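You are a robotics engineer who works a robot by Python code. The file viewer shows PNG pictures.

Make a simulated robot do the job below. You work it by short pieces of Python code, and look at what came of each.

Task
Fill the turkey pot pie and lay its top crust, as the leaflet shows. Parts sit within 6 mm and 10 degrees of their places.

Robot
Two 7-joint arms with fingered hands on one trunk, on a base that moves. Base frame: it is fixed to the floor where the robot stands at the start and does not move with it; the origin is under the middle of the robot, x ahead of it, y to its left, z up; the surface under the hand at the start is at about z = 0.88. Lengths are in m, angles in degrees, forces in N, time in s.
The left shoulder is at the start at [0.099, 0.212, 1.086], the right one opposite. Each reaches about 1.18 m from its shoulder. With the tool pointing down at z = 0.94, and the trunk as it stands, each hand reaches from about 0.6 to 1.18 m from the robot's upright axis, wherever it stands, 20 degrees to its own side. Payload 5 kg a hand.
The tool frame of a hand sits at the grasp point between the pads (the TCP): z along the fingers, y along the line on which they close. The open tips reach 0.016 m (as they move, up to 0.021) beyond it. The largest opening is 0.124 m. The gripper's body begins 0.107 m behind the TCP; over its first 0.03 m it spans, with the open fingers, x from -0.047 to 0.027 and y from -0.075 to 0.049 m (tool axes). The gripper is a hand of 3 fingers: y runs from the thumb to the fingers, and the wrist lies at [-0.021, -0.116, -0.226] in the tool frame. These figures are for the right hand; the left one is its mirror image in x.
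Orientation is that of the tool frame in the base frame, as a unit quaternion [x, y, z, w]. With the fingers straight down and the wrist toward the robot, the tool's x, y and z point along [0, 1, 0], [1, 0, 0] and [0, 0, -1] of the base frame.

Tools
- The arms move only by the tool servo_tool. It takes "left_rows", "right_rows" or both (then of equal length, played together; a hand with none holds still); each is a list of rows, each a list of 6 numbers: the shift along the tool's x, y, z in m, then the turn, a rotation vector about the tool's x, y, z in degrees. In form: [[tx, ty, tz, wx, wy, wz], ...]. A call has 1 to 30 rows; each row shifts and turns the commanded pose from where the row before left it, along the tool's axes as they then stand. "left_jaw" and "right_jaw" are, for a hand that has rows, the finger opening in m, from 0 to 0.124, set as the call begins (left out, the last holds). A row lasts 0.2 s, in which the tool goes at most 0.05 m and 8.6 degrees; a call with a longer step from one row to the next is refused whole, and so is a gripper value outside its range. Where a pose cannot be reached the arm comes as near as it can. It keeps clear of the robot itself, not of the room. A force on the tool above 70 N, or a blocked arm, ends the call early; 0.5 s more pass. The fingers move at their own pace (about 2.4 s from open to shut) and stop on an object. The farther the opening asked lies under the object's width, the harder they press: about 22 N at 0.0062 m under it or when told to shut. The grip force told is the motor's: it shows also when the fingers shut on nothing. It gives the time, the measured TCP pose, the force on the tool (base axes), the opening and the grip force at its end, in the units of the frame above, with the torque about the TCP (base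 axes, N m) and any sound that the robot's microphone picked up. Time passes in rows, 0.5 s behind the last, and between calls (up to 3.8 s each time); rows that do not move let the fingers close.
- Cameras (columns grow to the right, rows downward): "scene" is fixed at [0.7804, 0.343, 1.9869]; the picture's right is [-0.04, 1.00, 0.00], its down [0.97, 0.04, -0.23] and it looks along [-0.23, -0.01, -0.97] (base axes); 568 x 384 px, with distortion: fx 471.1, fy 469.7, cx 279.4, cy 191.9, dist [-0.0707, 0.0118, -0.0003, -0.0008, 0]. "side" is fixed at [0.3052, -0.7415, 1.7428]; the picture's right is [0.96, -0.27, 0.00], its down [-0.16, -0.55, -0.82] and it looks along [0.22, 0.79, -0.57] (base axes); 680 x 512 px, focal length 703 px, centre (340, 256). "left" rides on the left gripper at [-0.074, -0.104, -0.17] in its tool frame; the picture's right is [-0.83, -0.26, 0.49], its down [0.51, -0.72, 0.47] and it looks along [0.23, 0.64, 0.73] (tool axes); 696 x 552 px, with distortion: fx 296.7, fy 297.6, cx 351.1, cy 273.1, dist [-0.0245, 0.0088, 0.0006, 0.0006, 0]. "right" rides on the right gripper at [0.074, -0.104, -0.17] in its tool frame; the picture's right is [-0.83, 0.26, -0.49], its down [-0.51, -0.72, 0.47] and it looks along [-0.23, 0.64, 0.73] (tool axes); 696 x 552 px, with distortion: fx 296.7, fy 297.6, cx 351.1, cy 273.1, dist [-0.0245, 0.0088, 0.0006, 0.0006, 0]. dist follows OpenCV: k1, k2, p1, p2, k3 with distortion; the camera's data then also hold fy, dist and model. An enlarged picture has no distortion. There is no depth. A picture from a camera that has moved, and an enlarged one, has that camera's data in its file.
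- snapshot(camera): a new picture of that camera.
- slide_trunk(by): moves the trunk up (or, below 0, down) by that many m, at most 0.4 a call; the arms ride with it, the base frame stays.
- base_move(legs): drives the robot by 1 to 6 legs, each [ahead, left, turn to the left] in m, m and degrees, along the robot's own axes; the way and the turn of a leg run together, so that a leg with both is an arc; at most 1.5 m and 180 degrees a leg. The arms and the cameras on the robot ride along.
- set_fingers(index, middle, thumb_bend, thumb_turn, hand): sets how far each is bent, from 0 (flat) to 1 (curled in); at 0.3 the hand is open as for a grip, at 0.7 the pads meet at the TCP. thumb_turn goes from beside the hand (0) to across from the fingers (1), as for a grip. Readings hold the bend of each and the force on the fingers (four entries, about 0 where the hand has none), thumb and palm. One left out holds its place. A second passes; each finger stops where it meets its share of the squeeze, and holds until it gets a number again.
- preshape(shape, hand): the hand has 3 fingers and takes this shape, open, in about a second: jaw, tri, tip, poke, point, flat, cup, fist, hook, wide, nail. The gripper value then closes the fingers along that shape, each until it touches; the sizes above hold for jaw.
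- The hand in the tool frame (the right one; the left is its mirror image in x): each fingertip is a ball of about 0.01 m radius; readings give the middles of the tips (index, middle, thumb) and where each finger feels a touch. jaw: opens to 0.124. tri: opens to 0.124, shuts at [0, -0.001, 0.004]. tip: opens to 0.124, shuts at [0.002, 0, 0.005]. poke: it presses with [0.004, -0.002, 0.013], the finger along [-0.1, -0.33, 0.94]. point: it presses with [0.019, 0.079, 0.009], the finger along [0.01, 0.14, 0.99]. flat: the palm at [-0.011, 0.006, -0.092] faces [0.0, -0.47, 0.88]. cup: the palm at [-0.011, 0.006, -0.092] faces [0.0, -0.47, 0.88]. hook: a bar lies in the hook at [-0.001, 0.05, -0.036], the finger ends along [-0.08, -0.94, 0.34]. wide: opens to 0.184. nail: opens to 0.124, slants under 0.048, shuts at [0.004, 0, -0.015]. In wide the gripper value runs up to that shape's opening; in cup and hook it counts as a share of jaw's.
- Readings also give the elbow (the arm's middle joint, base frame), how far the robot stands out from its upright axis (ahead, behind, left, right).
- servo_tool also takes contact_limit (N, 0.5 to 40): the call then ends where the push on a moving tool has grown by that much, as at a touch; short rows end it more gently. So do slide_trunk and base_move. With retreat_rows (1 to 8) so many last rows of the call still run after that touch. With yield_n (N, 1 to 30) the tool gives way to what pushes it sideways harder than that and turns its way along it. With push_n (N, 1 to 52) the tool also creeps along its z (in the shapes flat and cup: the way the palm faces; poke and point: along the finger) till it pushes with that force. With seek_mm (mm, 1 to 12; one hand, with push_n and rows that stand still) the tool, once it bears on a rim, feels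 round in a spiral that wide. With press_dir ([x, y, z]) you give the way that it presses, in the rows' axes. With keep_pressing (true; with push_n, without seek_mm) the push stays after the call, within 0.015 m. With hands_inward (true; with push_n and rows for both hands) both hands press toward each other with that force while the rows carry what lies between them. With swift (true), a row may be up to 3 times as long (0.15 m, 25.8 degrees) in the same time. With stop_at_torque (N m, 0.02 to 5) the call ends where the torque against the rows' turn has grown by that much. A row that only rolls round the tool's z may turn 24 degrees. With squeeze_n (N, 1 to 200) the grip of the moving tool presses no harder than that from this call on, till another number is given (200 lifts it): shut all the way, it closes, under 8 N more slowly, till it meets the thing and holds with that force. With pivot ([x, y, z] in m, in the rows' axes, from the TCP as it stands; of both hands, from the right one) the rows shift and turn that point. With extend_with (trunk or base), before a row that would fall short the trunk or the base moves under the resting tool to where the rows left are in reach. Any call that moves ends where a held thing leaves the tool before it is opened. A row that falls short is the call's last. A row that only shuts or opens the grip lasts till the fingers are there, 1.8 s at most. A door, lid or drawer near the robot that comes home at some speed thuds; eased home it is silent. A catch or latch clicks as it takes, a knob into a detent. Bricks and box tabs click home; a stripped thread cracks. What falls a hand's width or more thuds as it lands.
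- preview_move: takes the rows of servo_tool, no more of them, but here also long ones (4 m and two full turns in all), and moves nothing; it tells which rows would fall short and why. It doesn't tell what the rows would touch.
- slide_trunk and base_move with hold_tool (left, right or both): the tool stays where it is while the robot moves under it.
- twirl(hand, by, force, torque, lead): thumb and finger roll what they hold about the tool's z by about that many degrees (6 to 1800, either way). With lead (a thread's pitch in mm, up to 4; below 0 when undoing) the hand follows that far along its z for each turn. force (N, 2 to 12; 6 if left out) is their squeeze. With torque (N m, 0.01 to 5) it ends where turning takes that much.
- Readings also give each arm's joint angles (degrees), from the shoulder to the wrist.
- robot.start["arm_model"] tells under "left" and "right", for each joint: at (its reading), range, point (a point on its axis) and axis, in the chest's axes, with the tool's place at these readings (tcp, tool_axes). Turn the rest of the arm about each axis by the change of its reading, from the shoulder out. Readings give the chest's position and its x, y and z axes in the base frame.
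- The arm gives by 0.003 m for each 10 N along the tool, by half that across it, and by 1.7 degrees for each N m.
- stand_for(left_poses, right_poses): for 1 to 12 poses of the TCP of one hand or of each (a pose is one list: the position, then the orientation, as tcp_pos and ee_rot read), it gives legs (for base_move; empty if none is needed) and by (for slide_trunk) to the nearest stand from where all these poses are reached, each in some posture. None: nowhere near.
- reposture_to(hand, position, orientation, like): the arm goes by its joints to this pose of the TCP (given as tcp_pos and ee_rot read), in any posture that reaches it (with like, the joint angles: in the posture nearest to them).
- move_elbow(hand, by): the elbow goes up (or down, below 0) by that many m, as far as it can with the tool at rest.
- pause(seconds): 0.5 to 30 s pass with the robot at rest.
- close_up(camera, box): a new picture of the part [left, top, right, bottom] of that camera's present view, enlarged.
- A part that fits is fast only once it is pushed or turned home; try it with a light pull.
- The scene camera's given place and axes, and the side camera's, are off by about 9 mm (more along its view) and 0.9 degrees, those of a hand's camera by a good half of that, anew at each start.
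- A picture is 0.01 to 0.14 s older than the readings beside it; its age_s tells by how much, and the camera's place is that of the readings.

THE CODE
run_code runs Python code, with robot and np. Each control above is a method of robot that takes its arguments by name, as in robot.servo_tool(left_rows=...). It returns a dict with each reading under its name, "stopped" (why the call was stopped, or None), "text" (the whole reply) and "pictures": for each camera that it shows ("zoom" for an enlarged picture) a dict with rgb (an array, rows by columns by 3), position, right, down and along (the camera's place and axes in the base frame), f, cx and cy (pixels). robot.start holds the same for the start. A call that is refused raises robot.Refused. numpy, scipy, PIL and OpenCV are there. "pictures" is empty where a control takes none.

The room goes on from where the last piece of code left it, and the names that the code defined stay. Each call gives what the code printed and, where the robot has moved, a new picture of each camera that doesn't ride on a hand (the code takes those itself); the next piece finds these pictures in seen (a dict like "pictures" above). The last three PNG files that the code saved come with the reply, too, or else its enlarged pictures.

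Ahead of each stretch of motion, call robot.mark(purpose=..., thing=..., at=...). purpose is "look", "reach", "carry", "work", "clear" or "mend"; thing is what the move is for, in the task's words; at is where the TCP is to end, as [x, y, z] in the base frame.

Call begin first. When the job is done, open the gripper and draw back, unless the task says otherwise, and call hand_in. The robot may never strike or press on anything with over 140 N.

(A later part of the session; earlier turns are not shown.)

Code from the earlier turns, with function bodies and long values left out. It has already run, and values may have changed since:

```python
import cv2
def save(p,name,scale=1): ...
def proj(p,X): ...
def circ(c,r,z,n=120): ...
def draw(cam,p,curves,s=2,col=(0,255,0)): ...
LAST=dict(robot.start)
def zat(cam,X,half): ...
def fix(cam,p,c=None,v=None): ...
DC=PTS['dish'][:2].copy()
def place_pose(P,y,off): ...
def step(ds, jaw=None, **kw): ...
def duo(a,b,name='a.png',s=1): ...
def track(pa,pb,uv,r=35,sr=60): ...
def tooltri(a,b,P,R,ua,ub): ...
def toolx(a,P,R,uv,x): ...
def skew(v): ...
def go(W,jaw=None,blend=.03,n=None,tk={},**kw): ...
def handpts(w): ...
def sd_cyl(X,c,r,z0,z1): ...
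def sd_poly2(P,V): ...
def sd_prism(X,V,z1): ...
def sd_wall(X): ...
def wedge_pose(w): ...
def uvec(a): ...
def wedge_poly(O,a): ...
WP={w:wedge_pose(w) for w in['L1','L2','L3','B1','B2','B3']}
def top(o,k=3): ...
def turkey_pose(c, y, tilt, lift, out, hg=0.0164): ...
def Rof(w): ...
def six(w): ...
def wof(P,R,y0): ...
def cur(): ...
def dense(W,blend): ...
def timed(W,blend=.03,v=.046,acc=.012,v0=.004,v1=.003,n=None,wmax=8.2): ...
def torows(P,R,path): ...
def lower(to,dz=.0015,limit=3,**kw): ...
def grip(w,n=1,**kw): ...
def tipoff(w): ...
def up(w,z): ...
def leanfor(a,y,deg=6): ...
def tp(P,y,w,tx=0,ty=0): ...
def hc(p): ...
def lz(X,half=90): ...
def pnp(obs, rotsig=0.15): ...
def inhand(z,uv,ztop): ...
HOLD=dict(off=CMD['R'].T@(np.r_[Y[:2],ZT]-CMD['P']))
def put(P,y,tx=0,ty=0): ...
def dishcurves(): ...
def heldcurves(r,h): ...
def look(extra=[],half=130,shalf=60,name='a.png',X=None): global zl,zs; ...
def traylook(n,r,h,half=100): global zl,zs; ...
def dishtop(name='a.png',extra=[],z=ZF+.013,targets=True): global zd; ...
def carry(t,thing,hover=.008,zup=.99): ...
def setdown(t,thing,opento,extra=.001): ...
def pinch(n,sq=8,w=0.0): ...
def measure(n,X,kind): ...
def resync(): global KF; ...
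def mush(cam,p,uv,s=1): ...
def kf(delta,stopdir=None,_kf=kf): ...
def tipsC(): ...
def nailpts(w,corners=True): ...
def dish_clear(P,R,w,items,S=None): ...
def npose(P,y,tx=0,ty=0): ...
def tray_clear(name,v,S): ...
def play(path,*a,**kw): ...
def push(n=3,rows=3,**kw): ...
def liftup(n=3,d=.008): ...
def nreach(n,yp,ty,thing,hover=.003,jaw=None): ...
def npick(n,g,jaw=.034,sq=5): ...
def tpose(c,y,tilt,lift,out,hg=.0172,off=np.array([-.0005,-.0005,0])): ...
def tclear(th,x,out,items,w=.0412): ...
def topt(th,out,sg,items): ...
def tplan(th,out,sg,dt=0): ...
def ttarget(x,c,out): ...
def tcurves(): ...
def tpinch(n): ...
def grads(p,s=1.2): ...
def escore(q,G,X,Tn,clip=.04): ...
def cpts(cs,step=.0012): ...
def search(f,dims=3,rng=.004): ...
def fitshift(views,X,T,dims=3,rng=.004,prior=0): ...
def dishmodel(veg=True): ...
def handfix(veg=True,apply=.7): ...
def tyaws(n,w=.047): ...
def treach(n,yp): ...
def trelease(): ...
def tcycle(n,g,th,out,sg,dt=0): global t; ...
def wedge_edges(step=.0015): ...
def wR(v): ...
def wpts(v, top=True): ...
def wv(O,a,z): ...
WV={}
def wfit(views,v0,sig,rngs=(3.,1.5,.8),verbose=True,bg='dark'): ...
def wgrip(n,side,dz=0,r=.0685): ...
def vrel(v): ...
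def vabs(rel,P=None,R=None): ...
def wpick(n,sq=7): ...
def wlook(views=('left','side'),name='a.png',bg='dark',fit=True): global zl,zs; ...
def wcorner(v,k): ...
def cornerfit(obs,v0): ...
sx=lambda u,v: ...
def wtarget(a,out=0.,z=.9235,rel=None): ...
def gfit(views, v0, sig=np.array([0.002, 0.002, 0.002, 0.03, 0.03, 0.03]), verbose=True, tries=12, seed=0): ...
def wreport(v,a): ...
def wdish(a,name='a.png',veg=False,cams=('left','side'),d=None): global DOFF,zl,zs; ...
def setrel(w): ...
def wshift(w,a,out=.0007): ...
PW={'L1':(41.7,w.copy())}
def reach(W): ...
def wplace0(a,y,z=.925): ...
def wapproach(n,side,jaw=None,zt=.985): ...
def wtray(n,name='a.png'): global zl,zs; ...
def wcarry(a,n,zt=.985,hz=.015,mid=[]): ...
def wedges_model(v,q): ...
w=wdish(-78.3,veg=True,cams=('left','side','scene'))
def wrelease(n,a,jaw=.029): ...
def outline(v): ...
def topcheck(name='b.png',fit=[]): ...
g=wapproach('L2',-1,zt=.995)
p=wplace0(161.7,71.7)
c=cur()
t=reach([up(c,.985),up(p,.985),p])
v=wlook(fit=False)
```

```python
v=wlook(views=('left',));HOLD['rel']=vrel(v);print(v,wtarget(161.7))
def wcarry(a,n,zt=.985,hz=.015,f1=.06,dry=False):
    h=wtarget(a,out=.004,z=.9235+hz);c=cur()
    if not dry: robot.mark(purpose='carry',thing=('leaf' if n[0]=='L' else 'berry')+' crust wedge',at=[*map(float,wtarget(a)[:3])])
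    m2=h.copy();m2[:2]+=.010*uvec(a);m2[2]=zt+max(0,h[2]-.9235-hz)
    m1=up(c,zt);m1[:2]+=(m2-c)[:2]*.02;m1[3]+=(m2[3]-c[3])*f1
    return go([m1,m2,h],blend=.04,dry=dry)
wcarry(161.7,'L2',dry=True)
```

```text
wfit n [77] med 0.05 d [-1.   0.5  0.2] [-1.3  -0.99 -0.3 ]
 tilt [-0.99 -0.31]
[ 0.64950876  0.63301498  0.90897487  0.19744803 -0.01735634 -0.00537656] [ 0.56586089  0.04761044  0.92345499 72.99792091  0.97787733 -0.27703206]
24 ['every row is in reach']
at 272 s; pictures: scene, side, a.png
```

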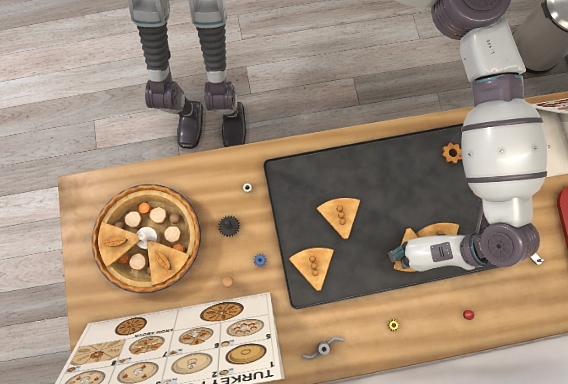

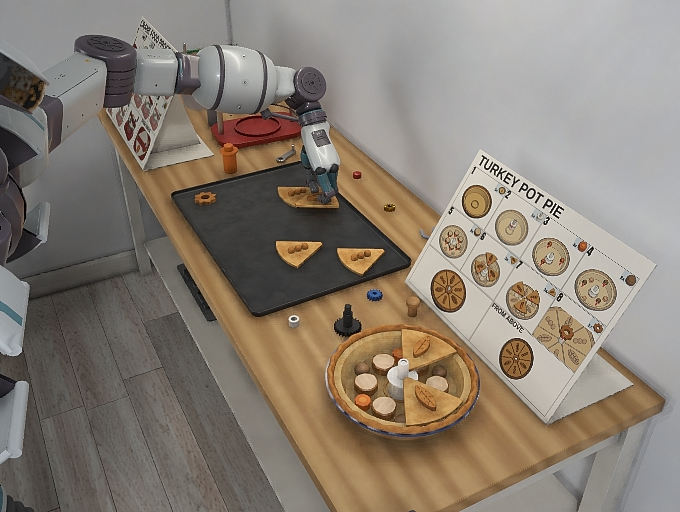

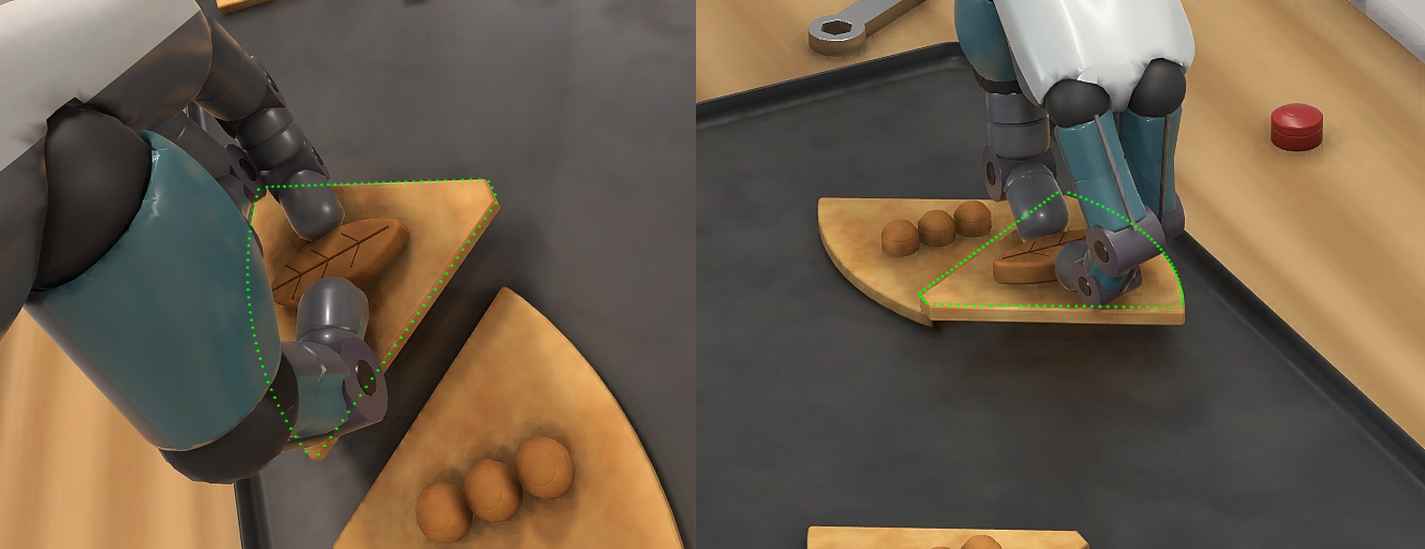

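```python
r=wcarry(161.7,'L2',hz=.017)
w=wdish(161.7,veg=False)
```

```text
t 277.5 rows 24 err [ 0.6  0.   1.4  0.   0.2 -0.2 -0.1  0.4  0.9  0.   0.2 -0.4] cmd [ 0.562   0.0489  0.9409 72.9821  0.995  -0.2613] F [-0.3, -0.3, -0.5] w 0.014 g 6.2 q [ 124.   21. -116.  119.   82. -102.  170.] elb [0.51 0.36 1.35] 
hand offset [-0.   -3.    1.25] 347
gfit score 349 d [ 1.8  0.5 -4.7] [ 2.46 -7.6   0.89]
t+ rad 1.5 tan -0.1 z 14.3 | t- rad 1.9 tan 0.0 z 15.4 | c+ rad -0.7 tan 3.0 z 6.6 | c- rad 3.9 tan 4.0 z 20.5 | dir 2.4 tilt [-7.6  0.9]
at 278 s; pictures: scene, side, a.png
```

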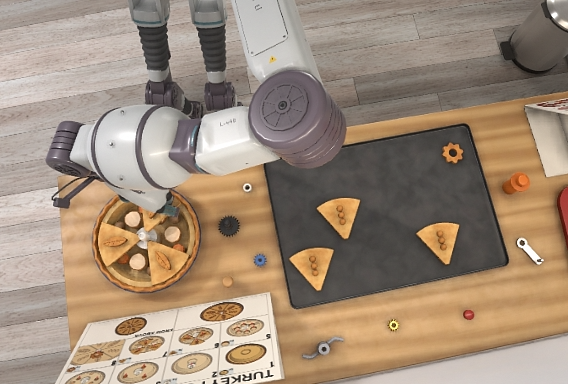

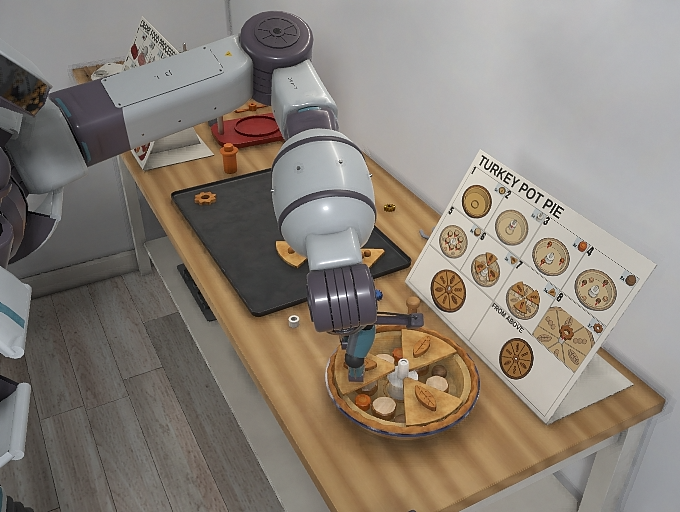

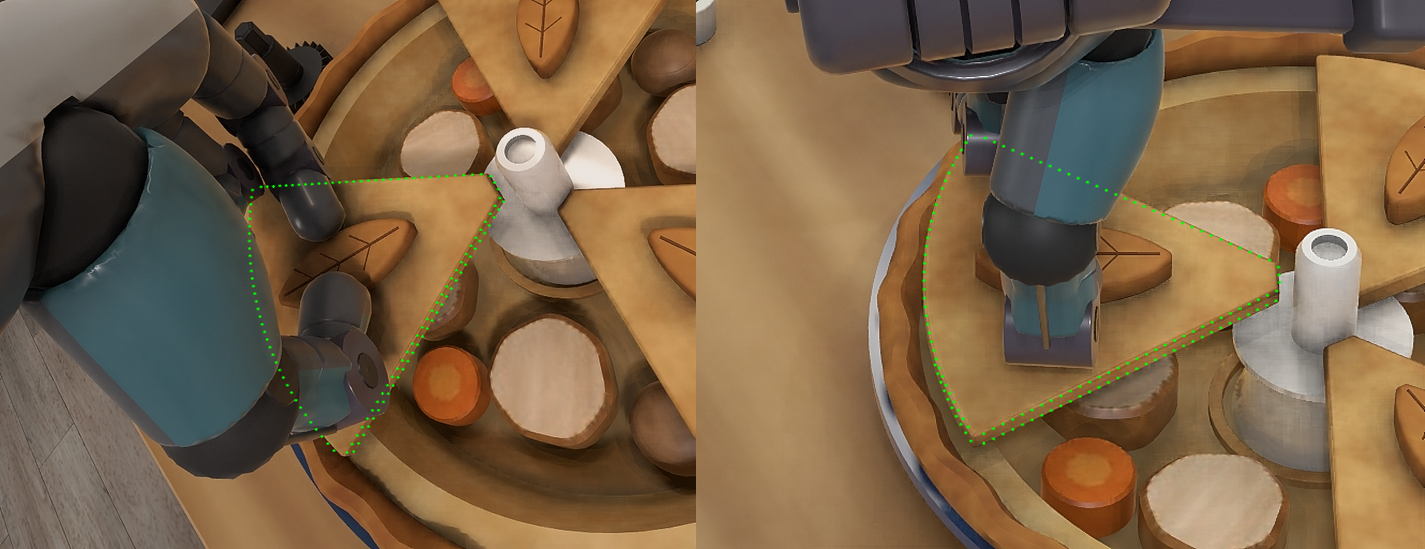

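```python
setrel(w);w=wdish(161.7,veg=False);setrel(w)
t=wtarget(161.7,out=.001,z=.9235+.005);t[:3]+=DOFF*.5;print(t,cur())
lower(t,dz=.0012,limit=2.5,dry=True)
print(LAST['left_fingertips'],LAST['left_finger forces'],LAST.get('left_touch'))
```

```text
hand offset [ 0.25 -3.    1.25] 347
gfit score 400 d [-0.   0.3 -0.2] [ 0.02 -0.57 -0.12]
t+ rad 1.4 tan -0.4 z 13.9 | t- rad 1.8 tan -0.3 z 15.1 | c+ rad -0.7 tan 2.5 z 6.0 | c- rad 3.8 tan 3.7 z 20.9 | dir 2.4 tilt [-8.1  0.8]
[ 0.56343511  0.04939931  0.93269213 70.59992424  9.15729961  0.33534671] [ 0.56203968  0.04891873  0.94094928 72.98214682  0.99498998 -0.26126264]
7 ['every row is in reach']
[[-0.006, 0.0145, -0.0152], [0.0115, -0.0028, -0.0714], [-0.0041, -0.021, -0.016]] [4.3, 0.1, 0.0, 0.1, 4.6, 0.0] [[-0.0047, 0.0073, -0.0081], None, [-0.0029, -0.0131, -0.0055]]
at 278 s; pictures: scene, side, a.png
```

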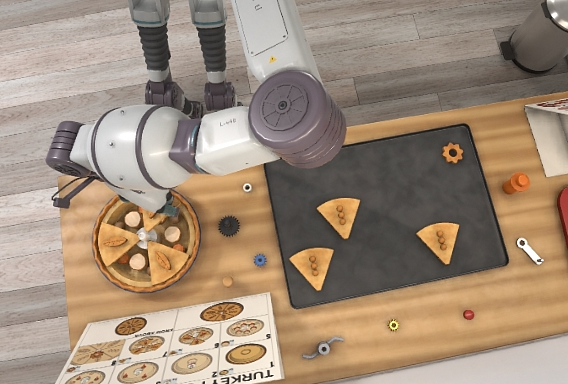

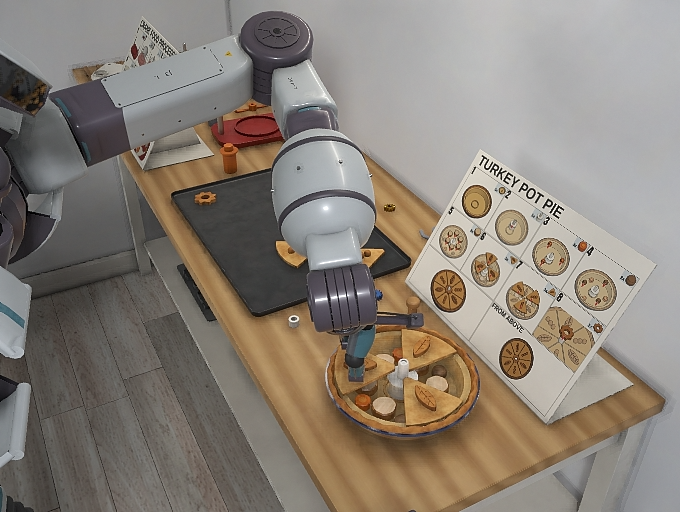

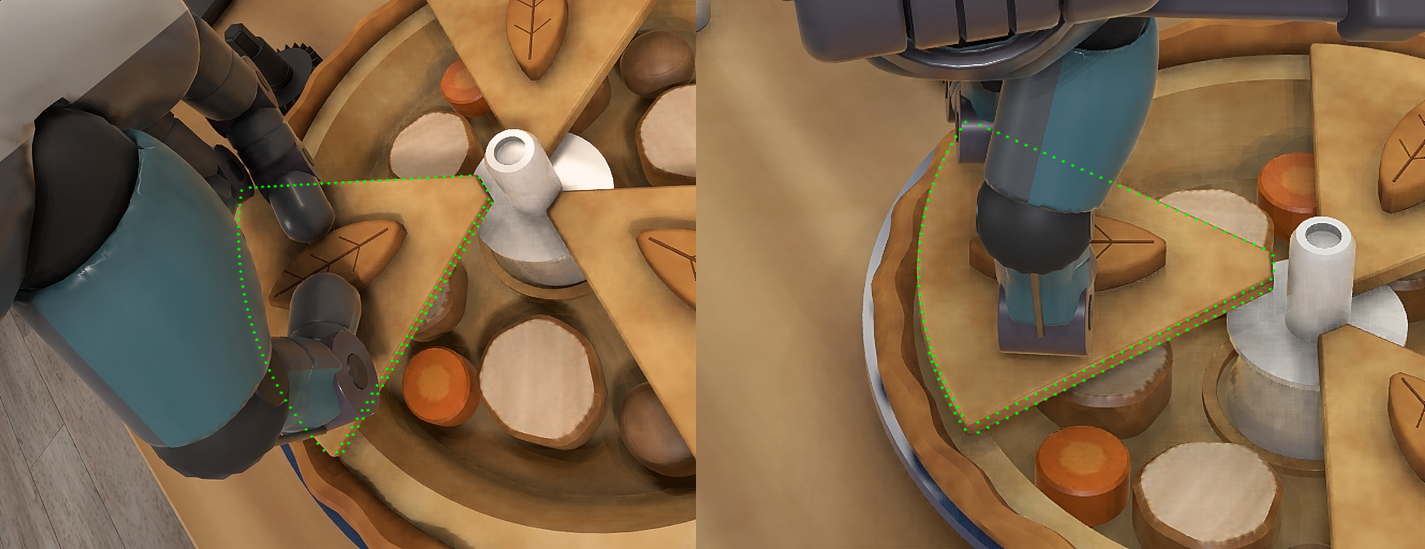

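```python
t=wtarget(161.7,out=.0012,z=.9235+.005);t[:2]+=DOFF[:2]*.75;t[2]+=DOFF[2]*.5
r=lower(t,dz=.001,limit=2.5)
w=wdish(161.7,veg=False)
```

```text
t 279.6 rows 9 err [ 1.  -0.7 -1.7  0.  -0.1  0.2  0.5 -0.7 -2.   0.  -0.2  0.1] cmd [ 0.5634  0.0501  0.9321 70.6164  9.1386  0.325 ] F [-0.2, 0.1, -0.1] w 0.0134 g 5.8 q [ 122.   26. -114.  120.   79.  -96.  164.] elb [0.5  0.39 1.34] 
hand offset [ 0.5  -1.75  0.5 ] 353
gfit score 402 d [-0.6  0.9 -1.9] [-0.06  2.35 -2.02]
t+ rad 1.6 tan -1.3 z 0.6 | t- rad 1.6 tan -1.3 z 0.2 | c+ rad 1.5 tan -1.4 z 5.5 | c- rad 1.5 tan -1.4 z 1.2 | dir -0.0 tilt [ 2.3 -2. ]
at 280 s; pictures: scene, side, a.png
```

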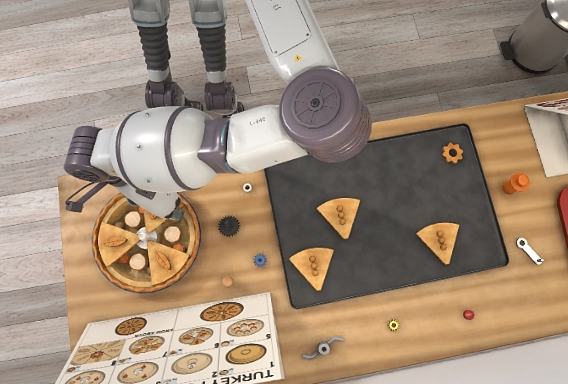

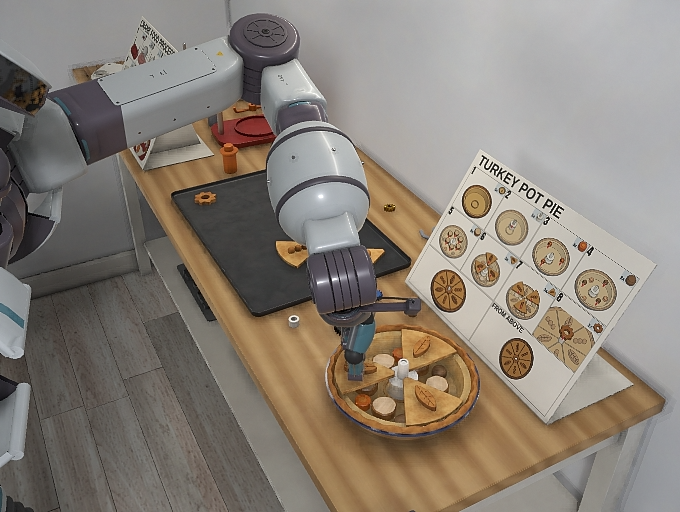

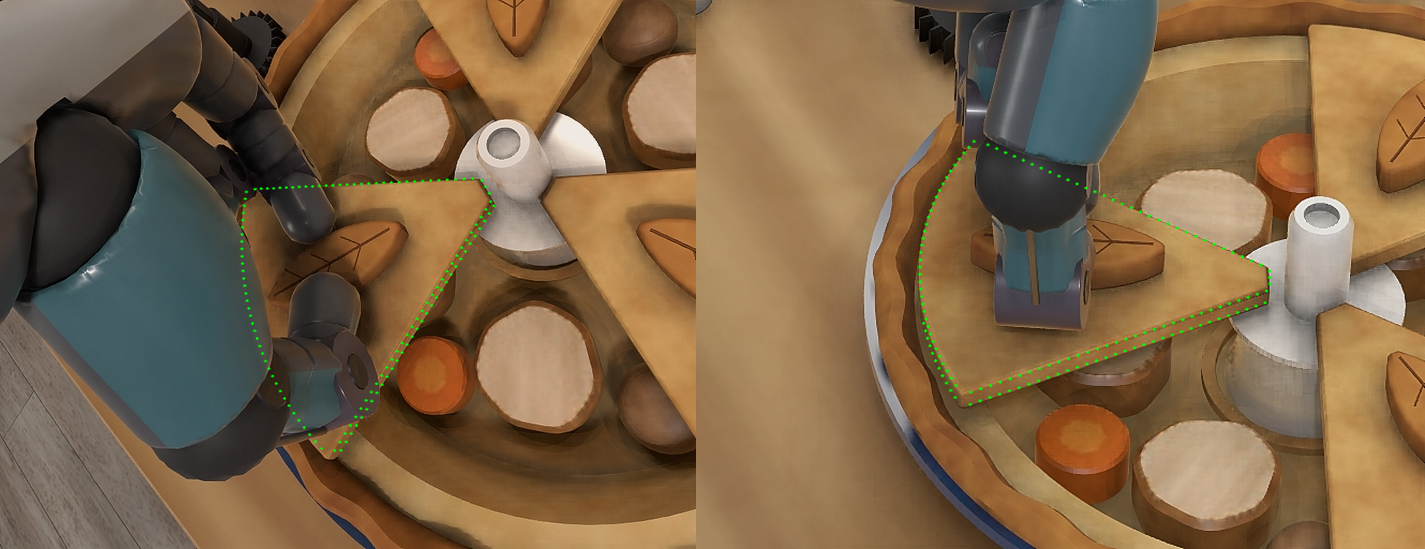

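```python
v=vabs(HOLD['rel']);z1=lz(v[:3],170);zs=zat('side',v[:3],62);zc=zat('scene',np.r_[DC+.04*uvec(161.7),.925],35)
V=[('left',z1,DOFF),('side',zs,np.zeros(3)),('scene',zc,np.zeros(3))]
v0=v.copy();v0[:3]-=DOFF
for seed,sg in[(1,.02),(2,.035)]:
    w=gfit(V,v0,sig=np.array([.002,.002,.002,.02,sg,sg]),tries=25,seed=seed);wreport(w,161.7)
duo(draw('left',z1,[wedges_model(w,fix('left',z1))[0][::3]+DOFF],1),draw('side',zs,[wedges_model(w,fix('side',zs))[0][::3]],1),'a.png',1.3)
duo(z1,zc,'b.png',1.3)
```

```text
gfit score 517 d [-0.6  0.7 -1.7] [-0.13  2.31 -1.9 ]
t+ rad 1.5 tan -1.1 z 0.9 | t- rad 1.5 tan -1.1 z 0.6 | c+ rad 1.6 tan -1.3 z 5.6 | c- rad 1.4 tan -1.3 z 1.4 | dir -0.1 tilt [ 2.3 -1.9]
gfit score 524 d [-0.7  0.7 -1.7] [-0.1   2.4  -1.93]
t+ rad 1.6 tan -1.1 z 0.9 | t- rad 1.6 tan -1.1 z 0.5 | c+ rad 1.6 tan -1.3 z 5.7 | c- rad 1.5 tan -1.2 z 1.3 | dir -0.1 tilt [ 2.4 -1.9]
at 280 s; pictures: a.png, b.png
```

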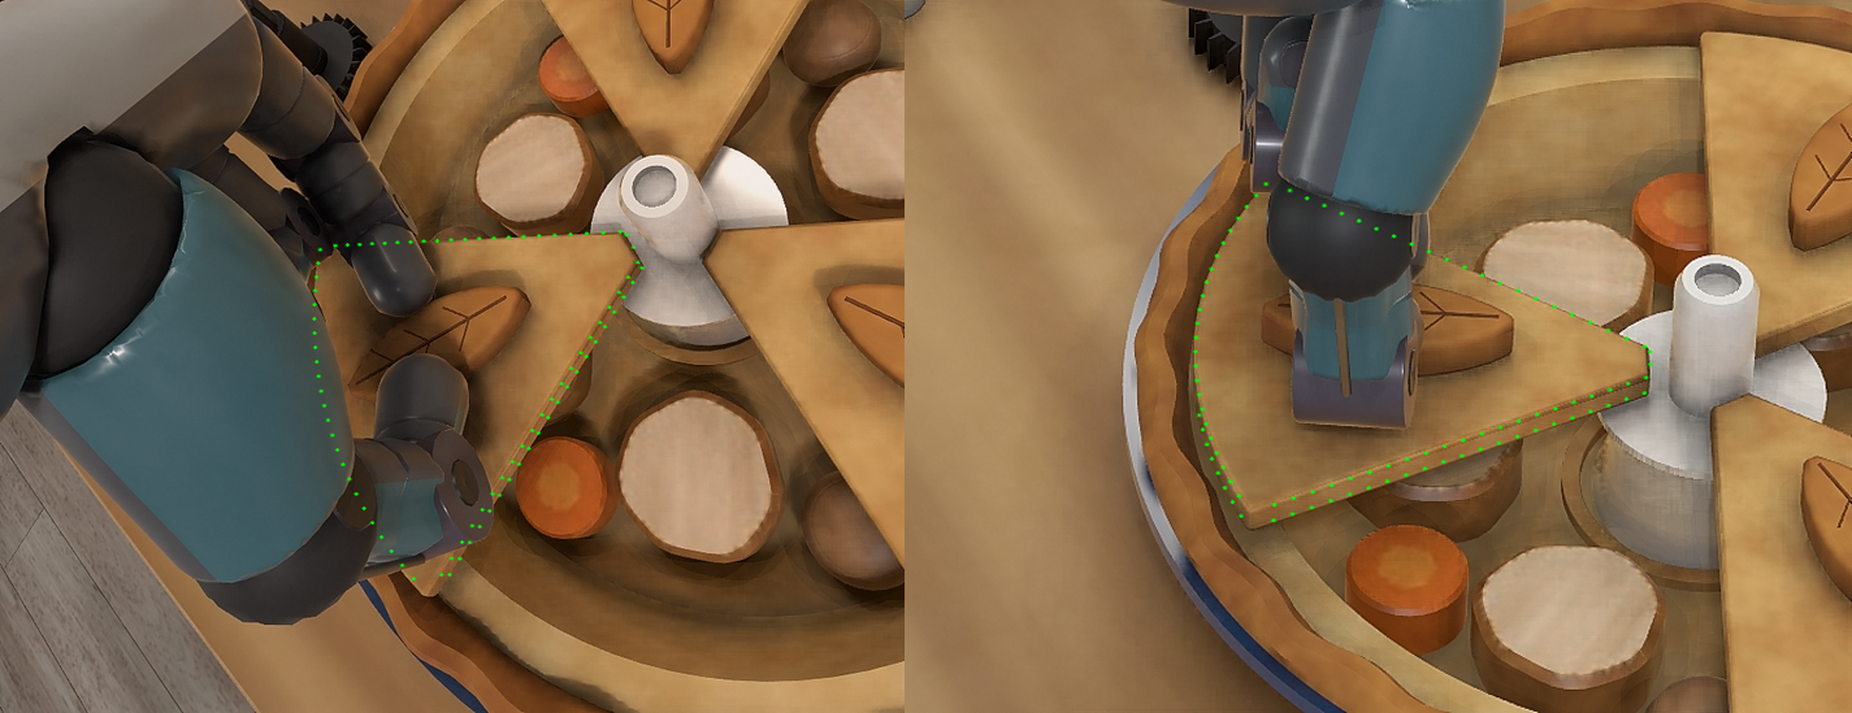

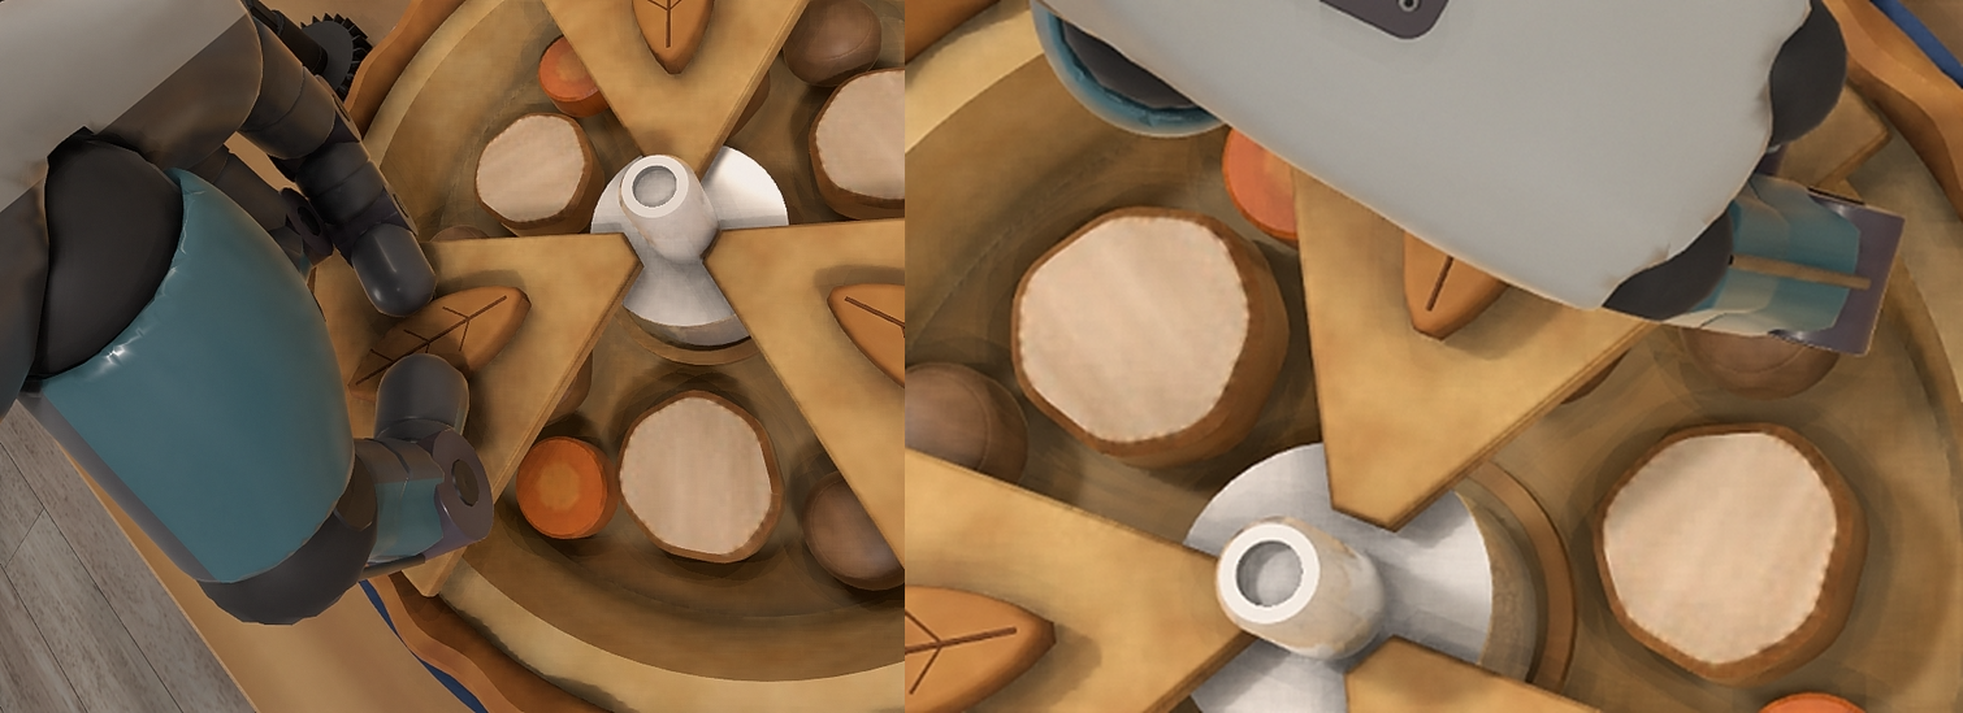

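```python
def crops(v,keys,half={'left':30,'side':14,'scene':10},off=None,name='a.png'):
    global CR
    CR=[];ims=[]
    for c,k in keys:
        X=wcorner(v,k)+(DOFF if c=='left' else 0)
        z=lz(X,half[c]) if c=='left' else zat(c,X,half[c])
        q=fix(c,z);uv=proj(q,X)[0];x0,y0=int(uv[0])-150,int(uv[1])-150
        im=cv2.warpAffine(z['rgb'],np.float32([[1,0,-x0],[0,1,-y0]]),(300,300))
        for p in proj(q,wpts(v)+(DOFF if c=='left' else 0)): cv2.circle(im,(int(round(p[0]-x0)),int(round(p[1]-y0))),1,(0,255,0),-1)
        CR.append((c,z,k,x0,y0));ims.append(im)
    while len(ims)%4: ims.append(np.zeros((300,300,3),np.uint8))
    save(np.vstack([np.hstack(ims[i:i+4]) for i in range(0,len(ims),4)]),name)
crops(w,[('left','c+'),('left','t+'),('side','c+'),('side','t+'),('scene','c-'),('scene','t+'),('left','c-'),('side','c-')],half={'left':58,'side':57,'scene':47})
```

```text
at 280 s; pictures: a.png
```

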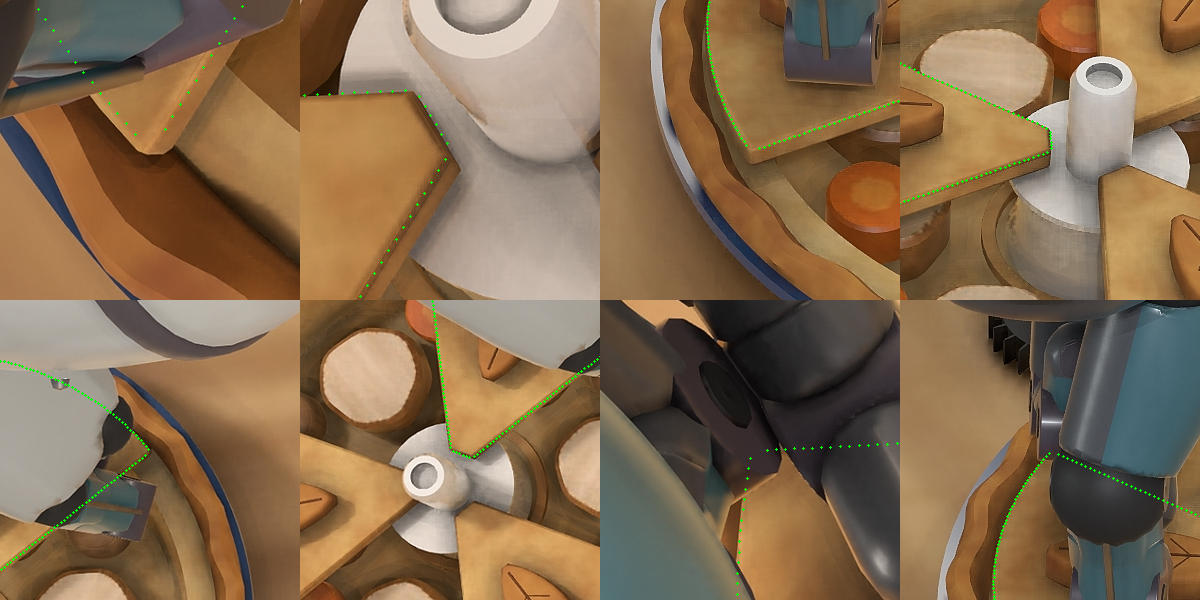

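```python
setrel(w);t=wtarget(161.7,out=.0008,z=.9235-.0018);t[:3]+=DOFF;print(t,cur())
r=lower(t,dz=.0008,limit=2.2)
w=wdish(161.7,veg=False,cams=('left','side','scene'))
```

```text
[ 0.56361867  0.04867092  0.92758679 70.55556406  6.71997303 -1.55335638] [ 0.5633653   0.05010221  0.93214548 70.61641008  9.1385943   0.3250152 ]
t 281.4 rows 6 err [ 1.5  0.4  0.9 -0.   0.4  0.  -1.6  1.   1.2  0.1  0.3  0. ] cmd [ 0.5636  0.0488  0.9287 70.5581  6.7305 -1.5295] F [-0.9, -0.1, 0.1] w 0.0135 g 5.6 q [ 122.   25. -115.  120.   78.  -97.  167.] elb [0.51 0.38 1.34] STOP stopped in row 6 (left hand): the force on the tool changed 
hand offset [ 0.5  -1.25  0.5 ] 350
gfit score 547 d [ 0.1 -0.7  1.4] [-0.14  0.27 -0.04]
t+ rad 0.7 tan 0.2 z 0.7 | t- rad 0.7 tan 0.2 z 0.6 | c+ rad 0.8 tan 0.0 z 1.0 | c- rad 0.6 tan 0.0 z 0.5 | dir -0.1 tilt [ 0.3 -0.1]
at 281 s; pictures: scene, side, a.png
```

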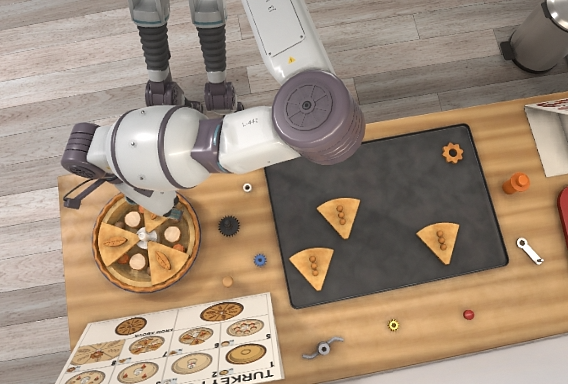

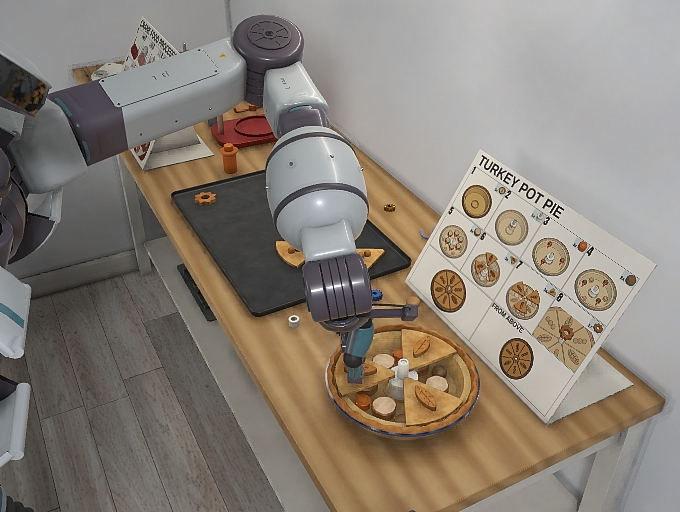

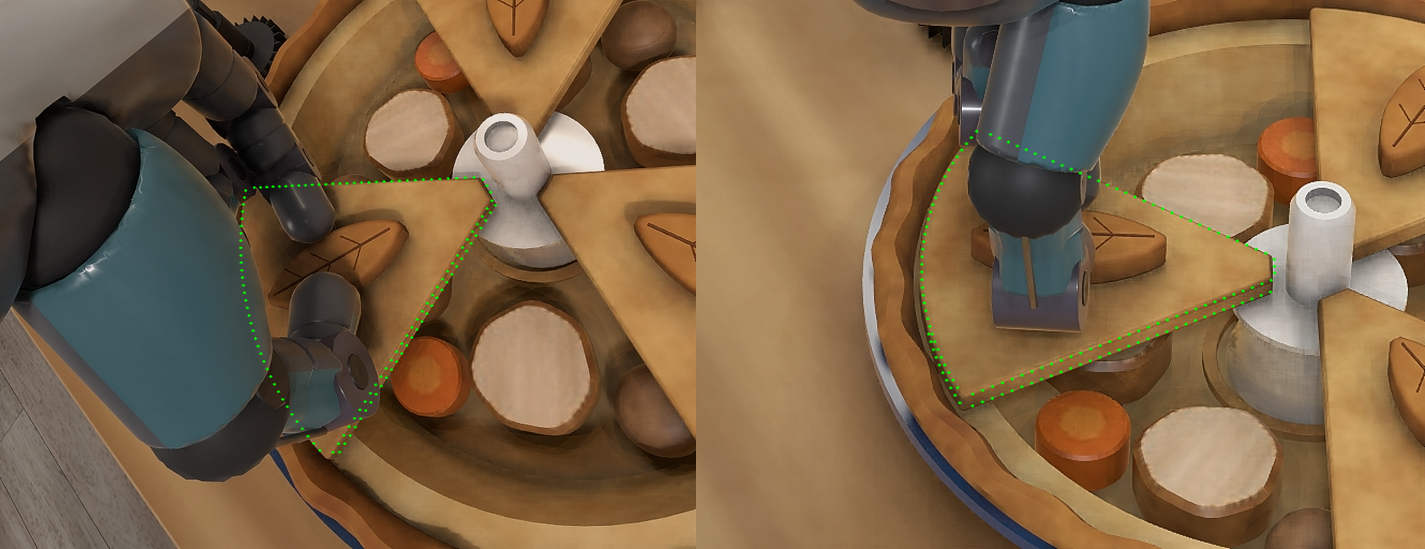

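```python
from shapely.geometry import Polygon
```

```text
Traceback (most recent call last):
  File "code122", line 1, in <module>
    from shapely.geometry import Polygon
ModuleNotFoundError: No module named 'shapely'
at 281 s; pictures: none, as the robot has not moved
```

```python
P=outline(wv(np.zeros(2),0,0))[:,:2];x,y=P.T;x1,y1=np.roll(x,-1),np.roll(y,-1);cr=x*y1-x1*y;print('centroid',((x+x1)*cr).sum()/(3*cr.sum()),'area',cr.sum()/2)
v=WV['B3'];u=uvec(np.degrees(v[3]))
z=zat('side',v[:3]+[0,0,.01],20);z2=zat('scene',v[:3]+[0,0,.01],16)
cs=[circ(v[:2]+k*.017*u,.008,h,24) for k in(-1,0,1) for h in(.891,.898)]
duo(draw('side',z,cs,1),draw('scene',z2,cs[1::2],1),'a.png',1.3);duo(z,z2,'b.png',1.3)
```

```text
centroid 0.07036711988387812 area 0.005747575938188773
at 281 s; pictures: a.png, b.png
```

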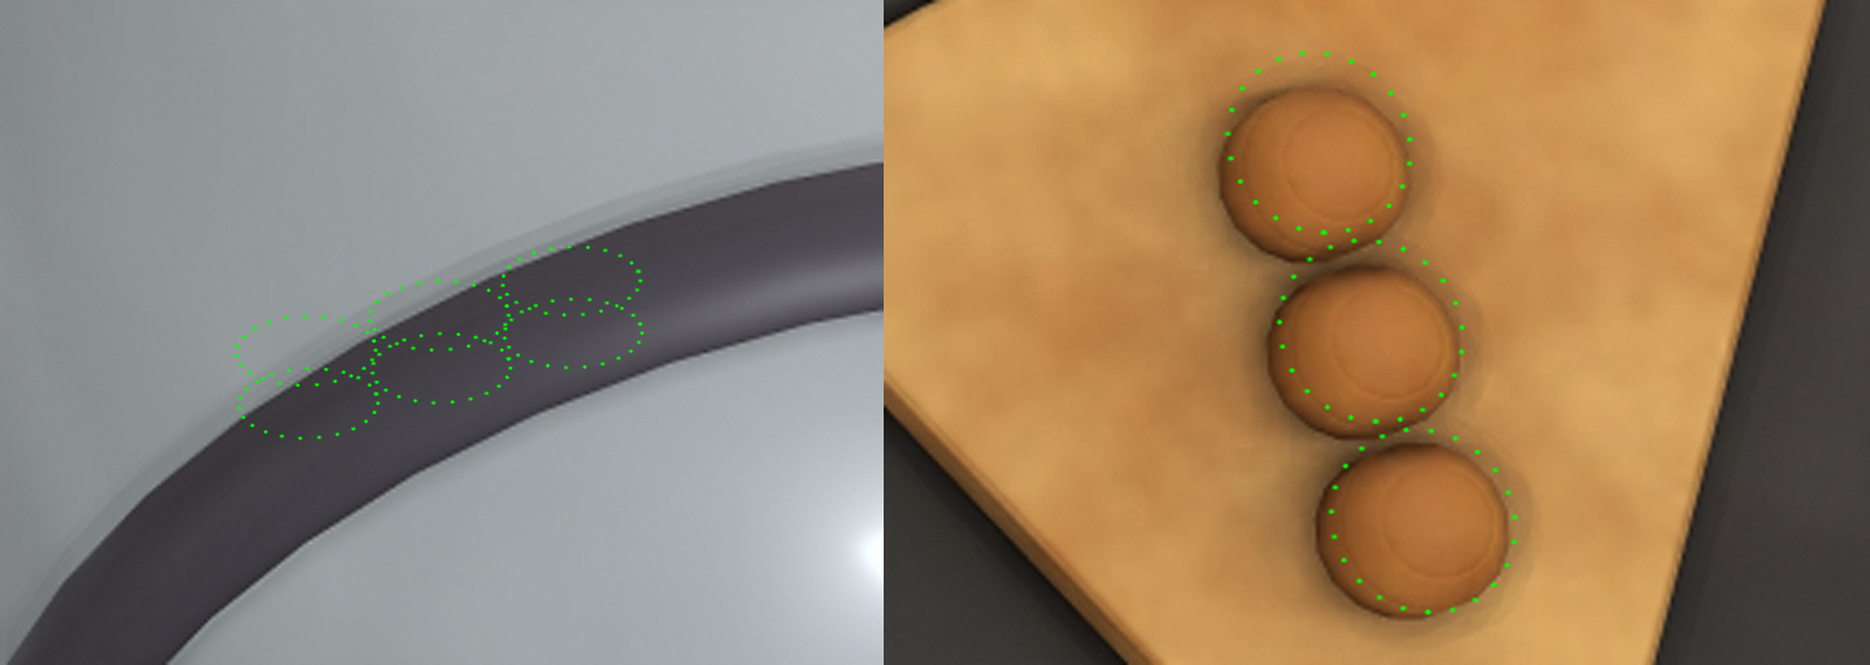

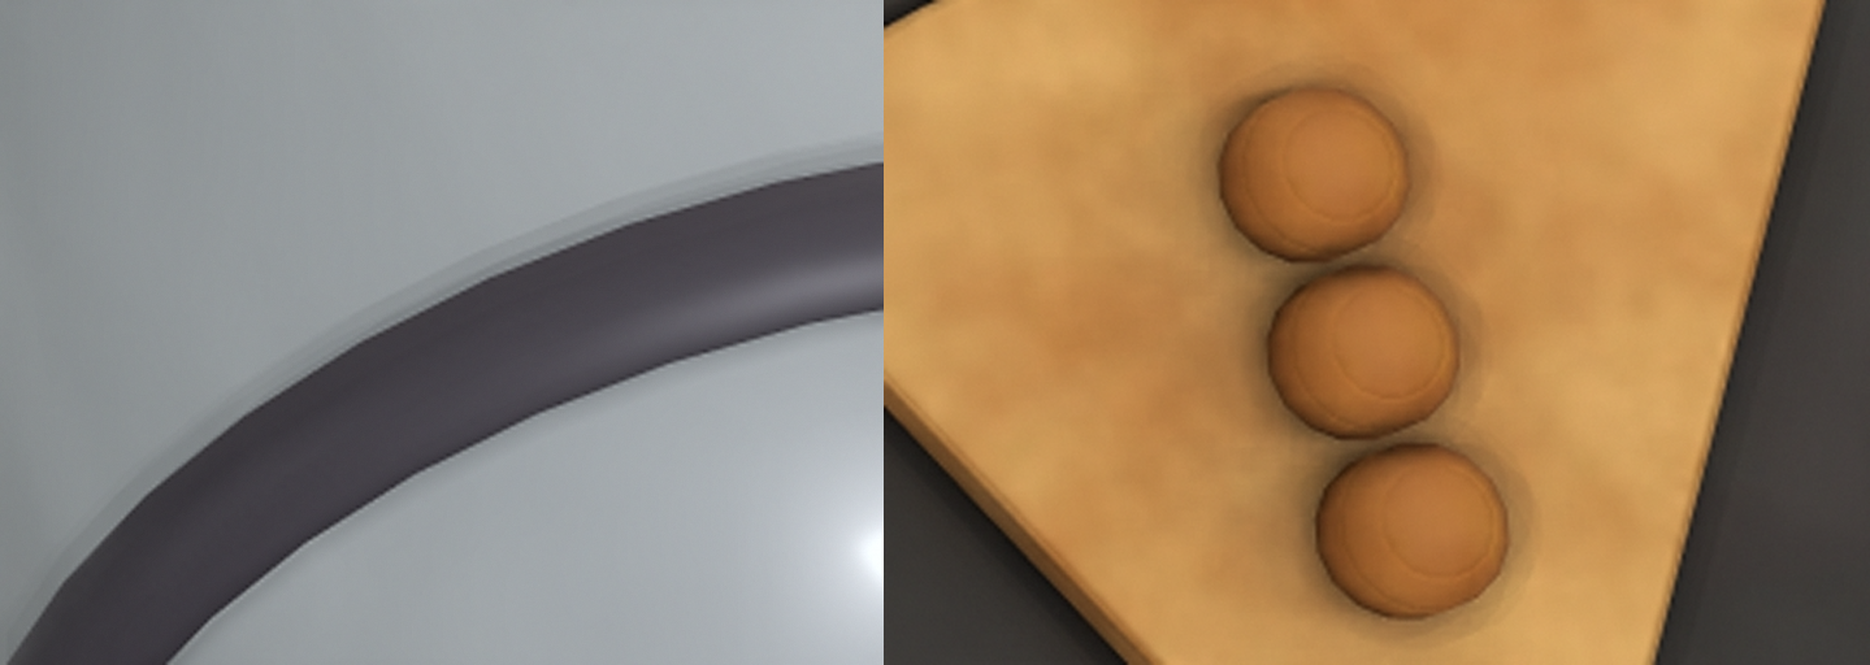

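```python
wrelease('L2',161.7)
assert LAST['left_grip_width']>.026
def wapproach(n,side,jaw=None,zt=.985,r=.075):
    g=wgrip(n,side,r=r);g[2]=.8865;c=cur()
    robot.mark(purpose='reach',thing=('leaf' if n[0]=='L' else 'berry')+' crust wedge',at=[*map(float,g[:3])])
    m1=up(c,zt);m1[4:]*=.5
    go([m1,up(g,zt-.015),up(g,g[2]+.024)],jaw=jaw,blend=.035);return g
g=wapproach('B3',-1,zt=.99)
v=wtray('B3');topcheck(fit=['L1','L2','L3'])
```

```text
t 282.9 grip 0.0299 0.2 F [-0.2, 0.6, 0.0] tips [-0.0041, 0.025, -0.0137] [-0.0035, -0.0257, -0.0175] [0.0, 0.1, 0.0, 0.0, 0.1, 0.0] None 
t 287.6 rows 21 err [-0.4  1.1  0.2 -0.2  0.3 -0.3 -1.4  2.2  2.9 -0.   0.2 -0.3] cmd [  0.6049   0.7016   0.9112 102.5785  -0.0144   0.0195] F [-0.4, 0.4, -0.7] w 0.0298 g 0.0 q [ 128.   77. -124.   95.   60.  -90.  125.] elb [0.2  0.67 1.29] 
wfit n [139] med 0.01 d [-0.3 -0.3 -0.4] [0.52 0.   0.  ]
L1 t+ rad 1.2 tan -0.3 z 0.3 | t- rad 1.3 tan -0.3 z 0.3 | c+ rad 0.9 tan 0.2 z 0.3 | c- rad 1.6 tan 0.2 z 0.2 | dir 0.3 tilt [0.1 0. ]
L2 t+ rad 0.7 tan 0.4 z 0.5 | t- rad 0.7 tan 0.4 z 0.5 | c+ rad 0.7 tan 0.3 z 0.5 | c- rad 0.7 tan 0.3 z 0.5 | dir -0.0 tilt [-0.  0.]
L3 t+ rad -0.0 tan -0.1 z 0.2 | t- rad 0.0 tan -0.1 z 0.3 | c+ rad -0.4 tan 0.5 z 0.2 | c- rad 0.4 tan 0.5 z 0.3 | dir 0.4 tilt [-0. -0.]
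at 288 s; pictures: scene, side, a.png, b.png
```

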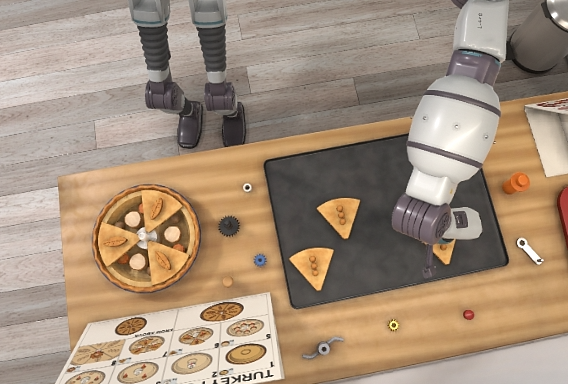

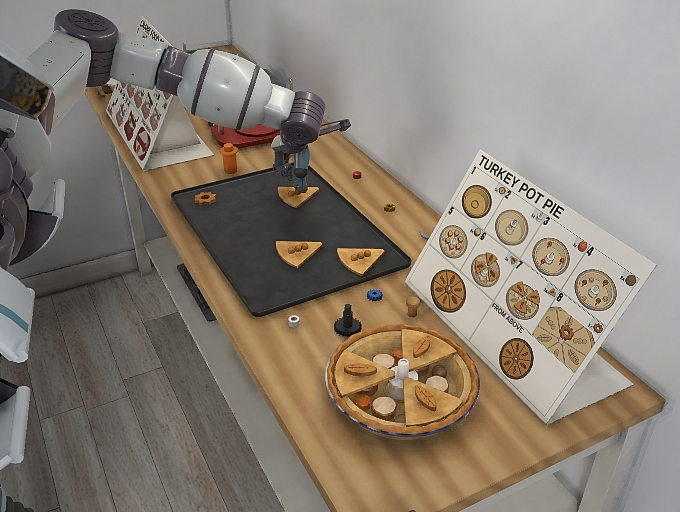

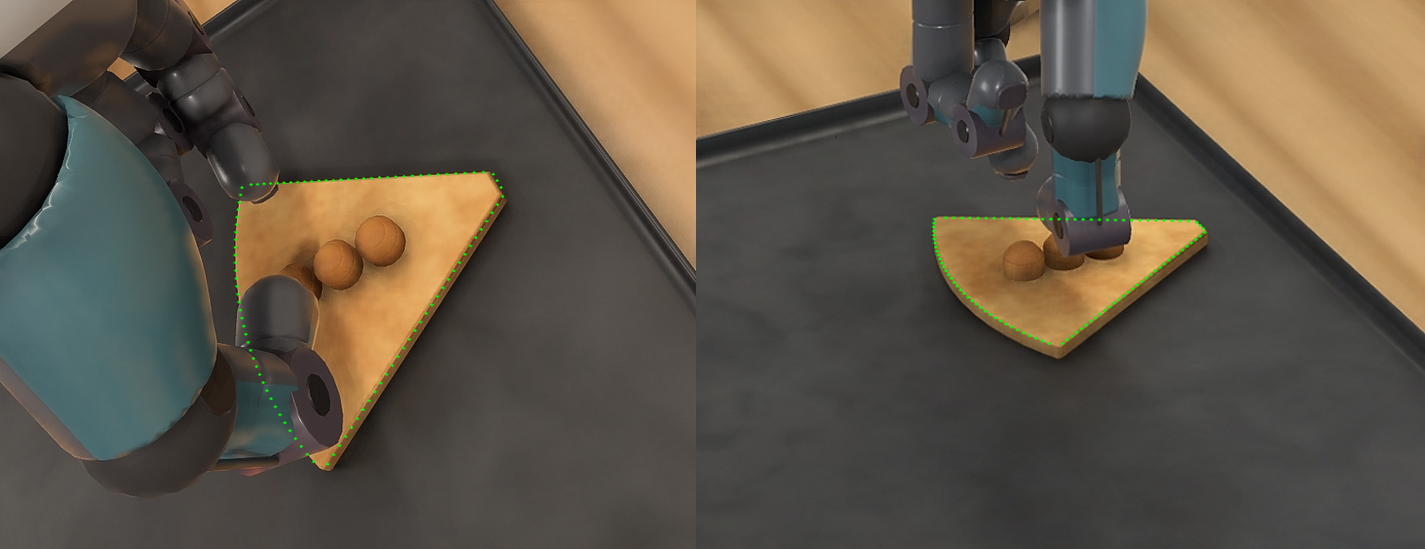

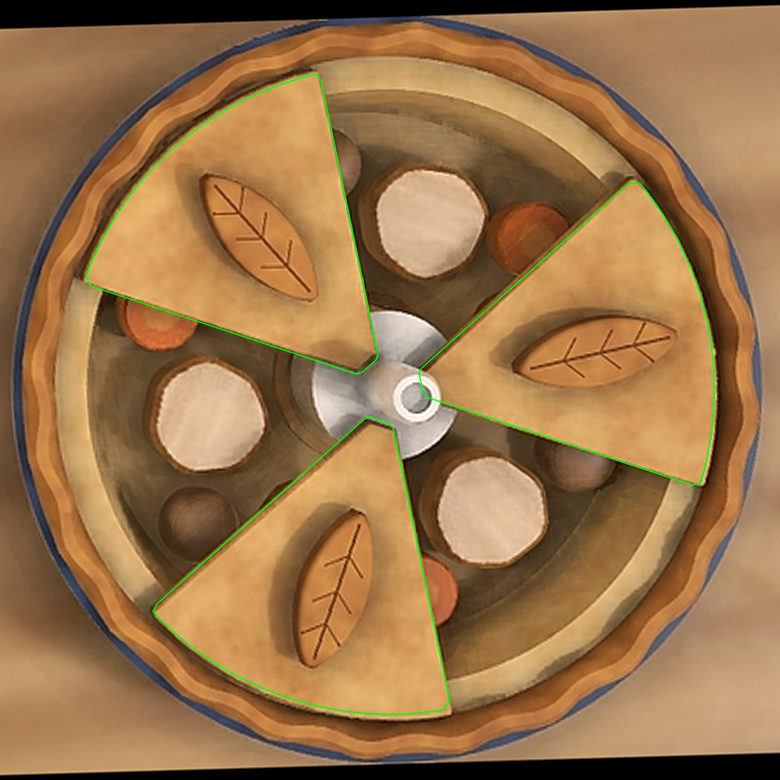

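```python
VB=v.copy()
def berr(v,r0=.067,sp=.016,rb=.0075,hs=(0,.006)):
    u=uvec(np.degrees(v[3]));return [circ(v[:2]+(r0-.068+k*sp)*u,rb,v[2]+.005+h,28) for k in(-1,0,1) for h in hs]
b=WV['B1'];z=zat('side',b[:3]+[0,0,.01],24);z2=lz(VB[:3]+[0,0,.008],58)
duo(draw('side',z,berr(b),1),draw('left',z2,berr(VB),1),'a.png',1.3);duo(z,z2,'b.png',1.3)
```

```text
at 288 s; pictures: a.png, b.png
```

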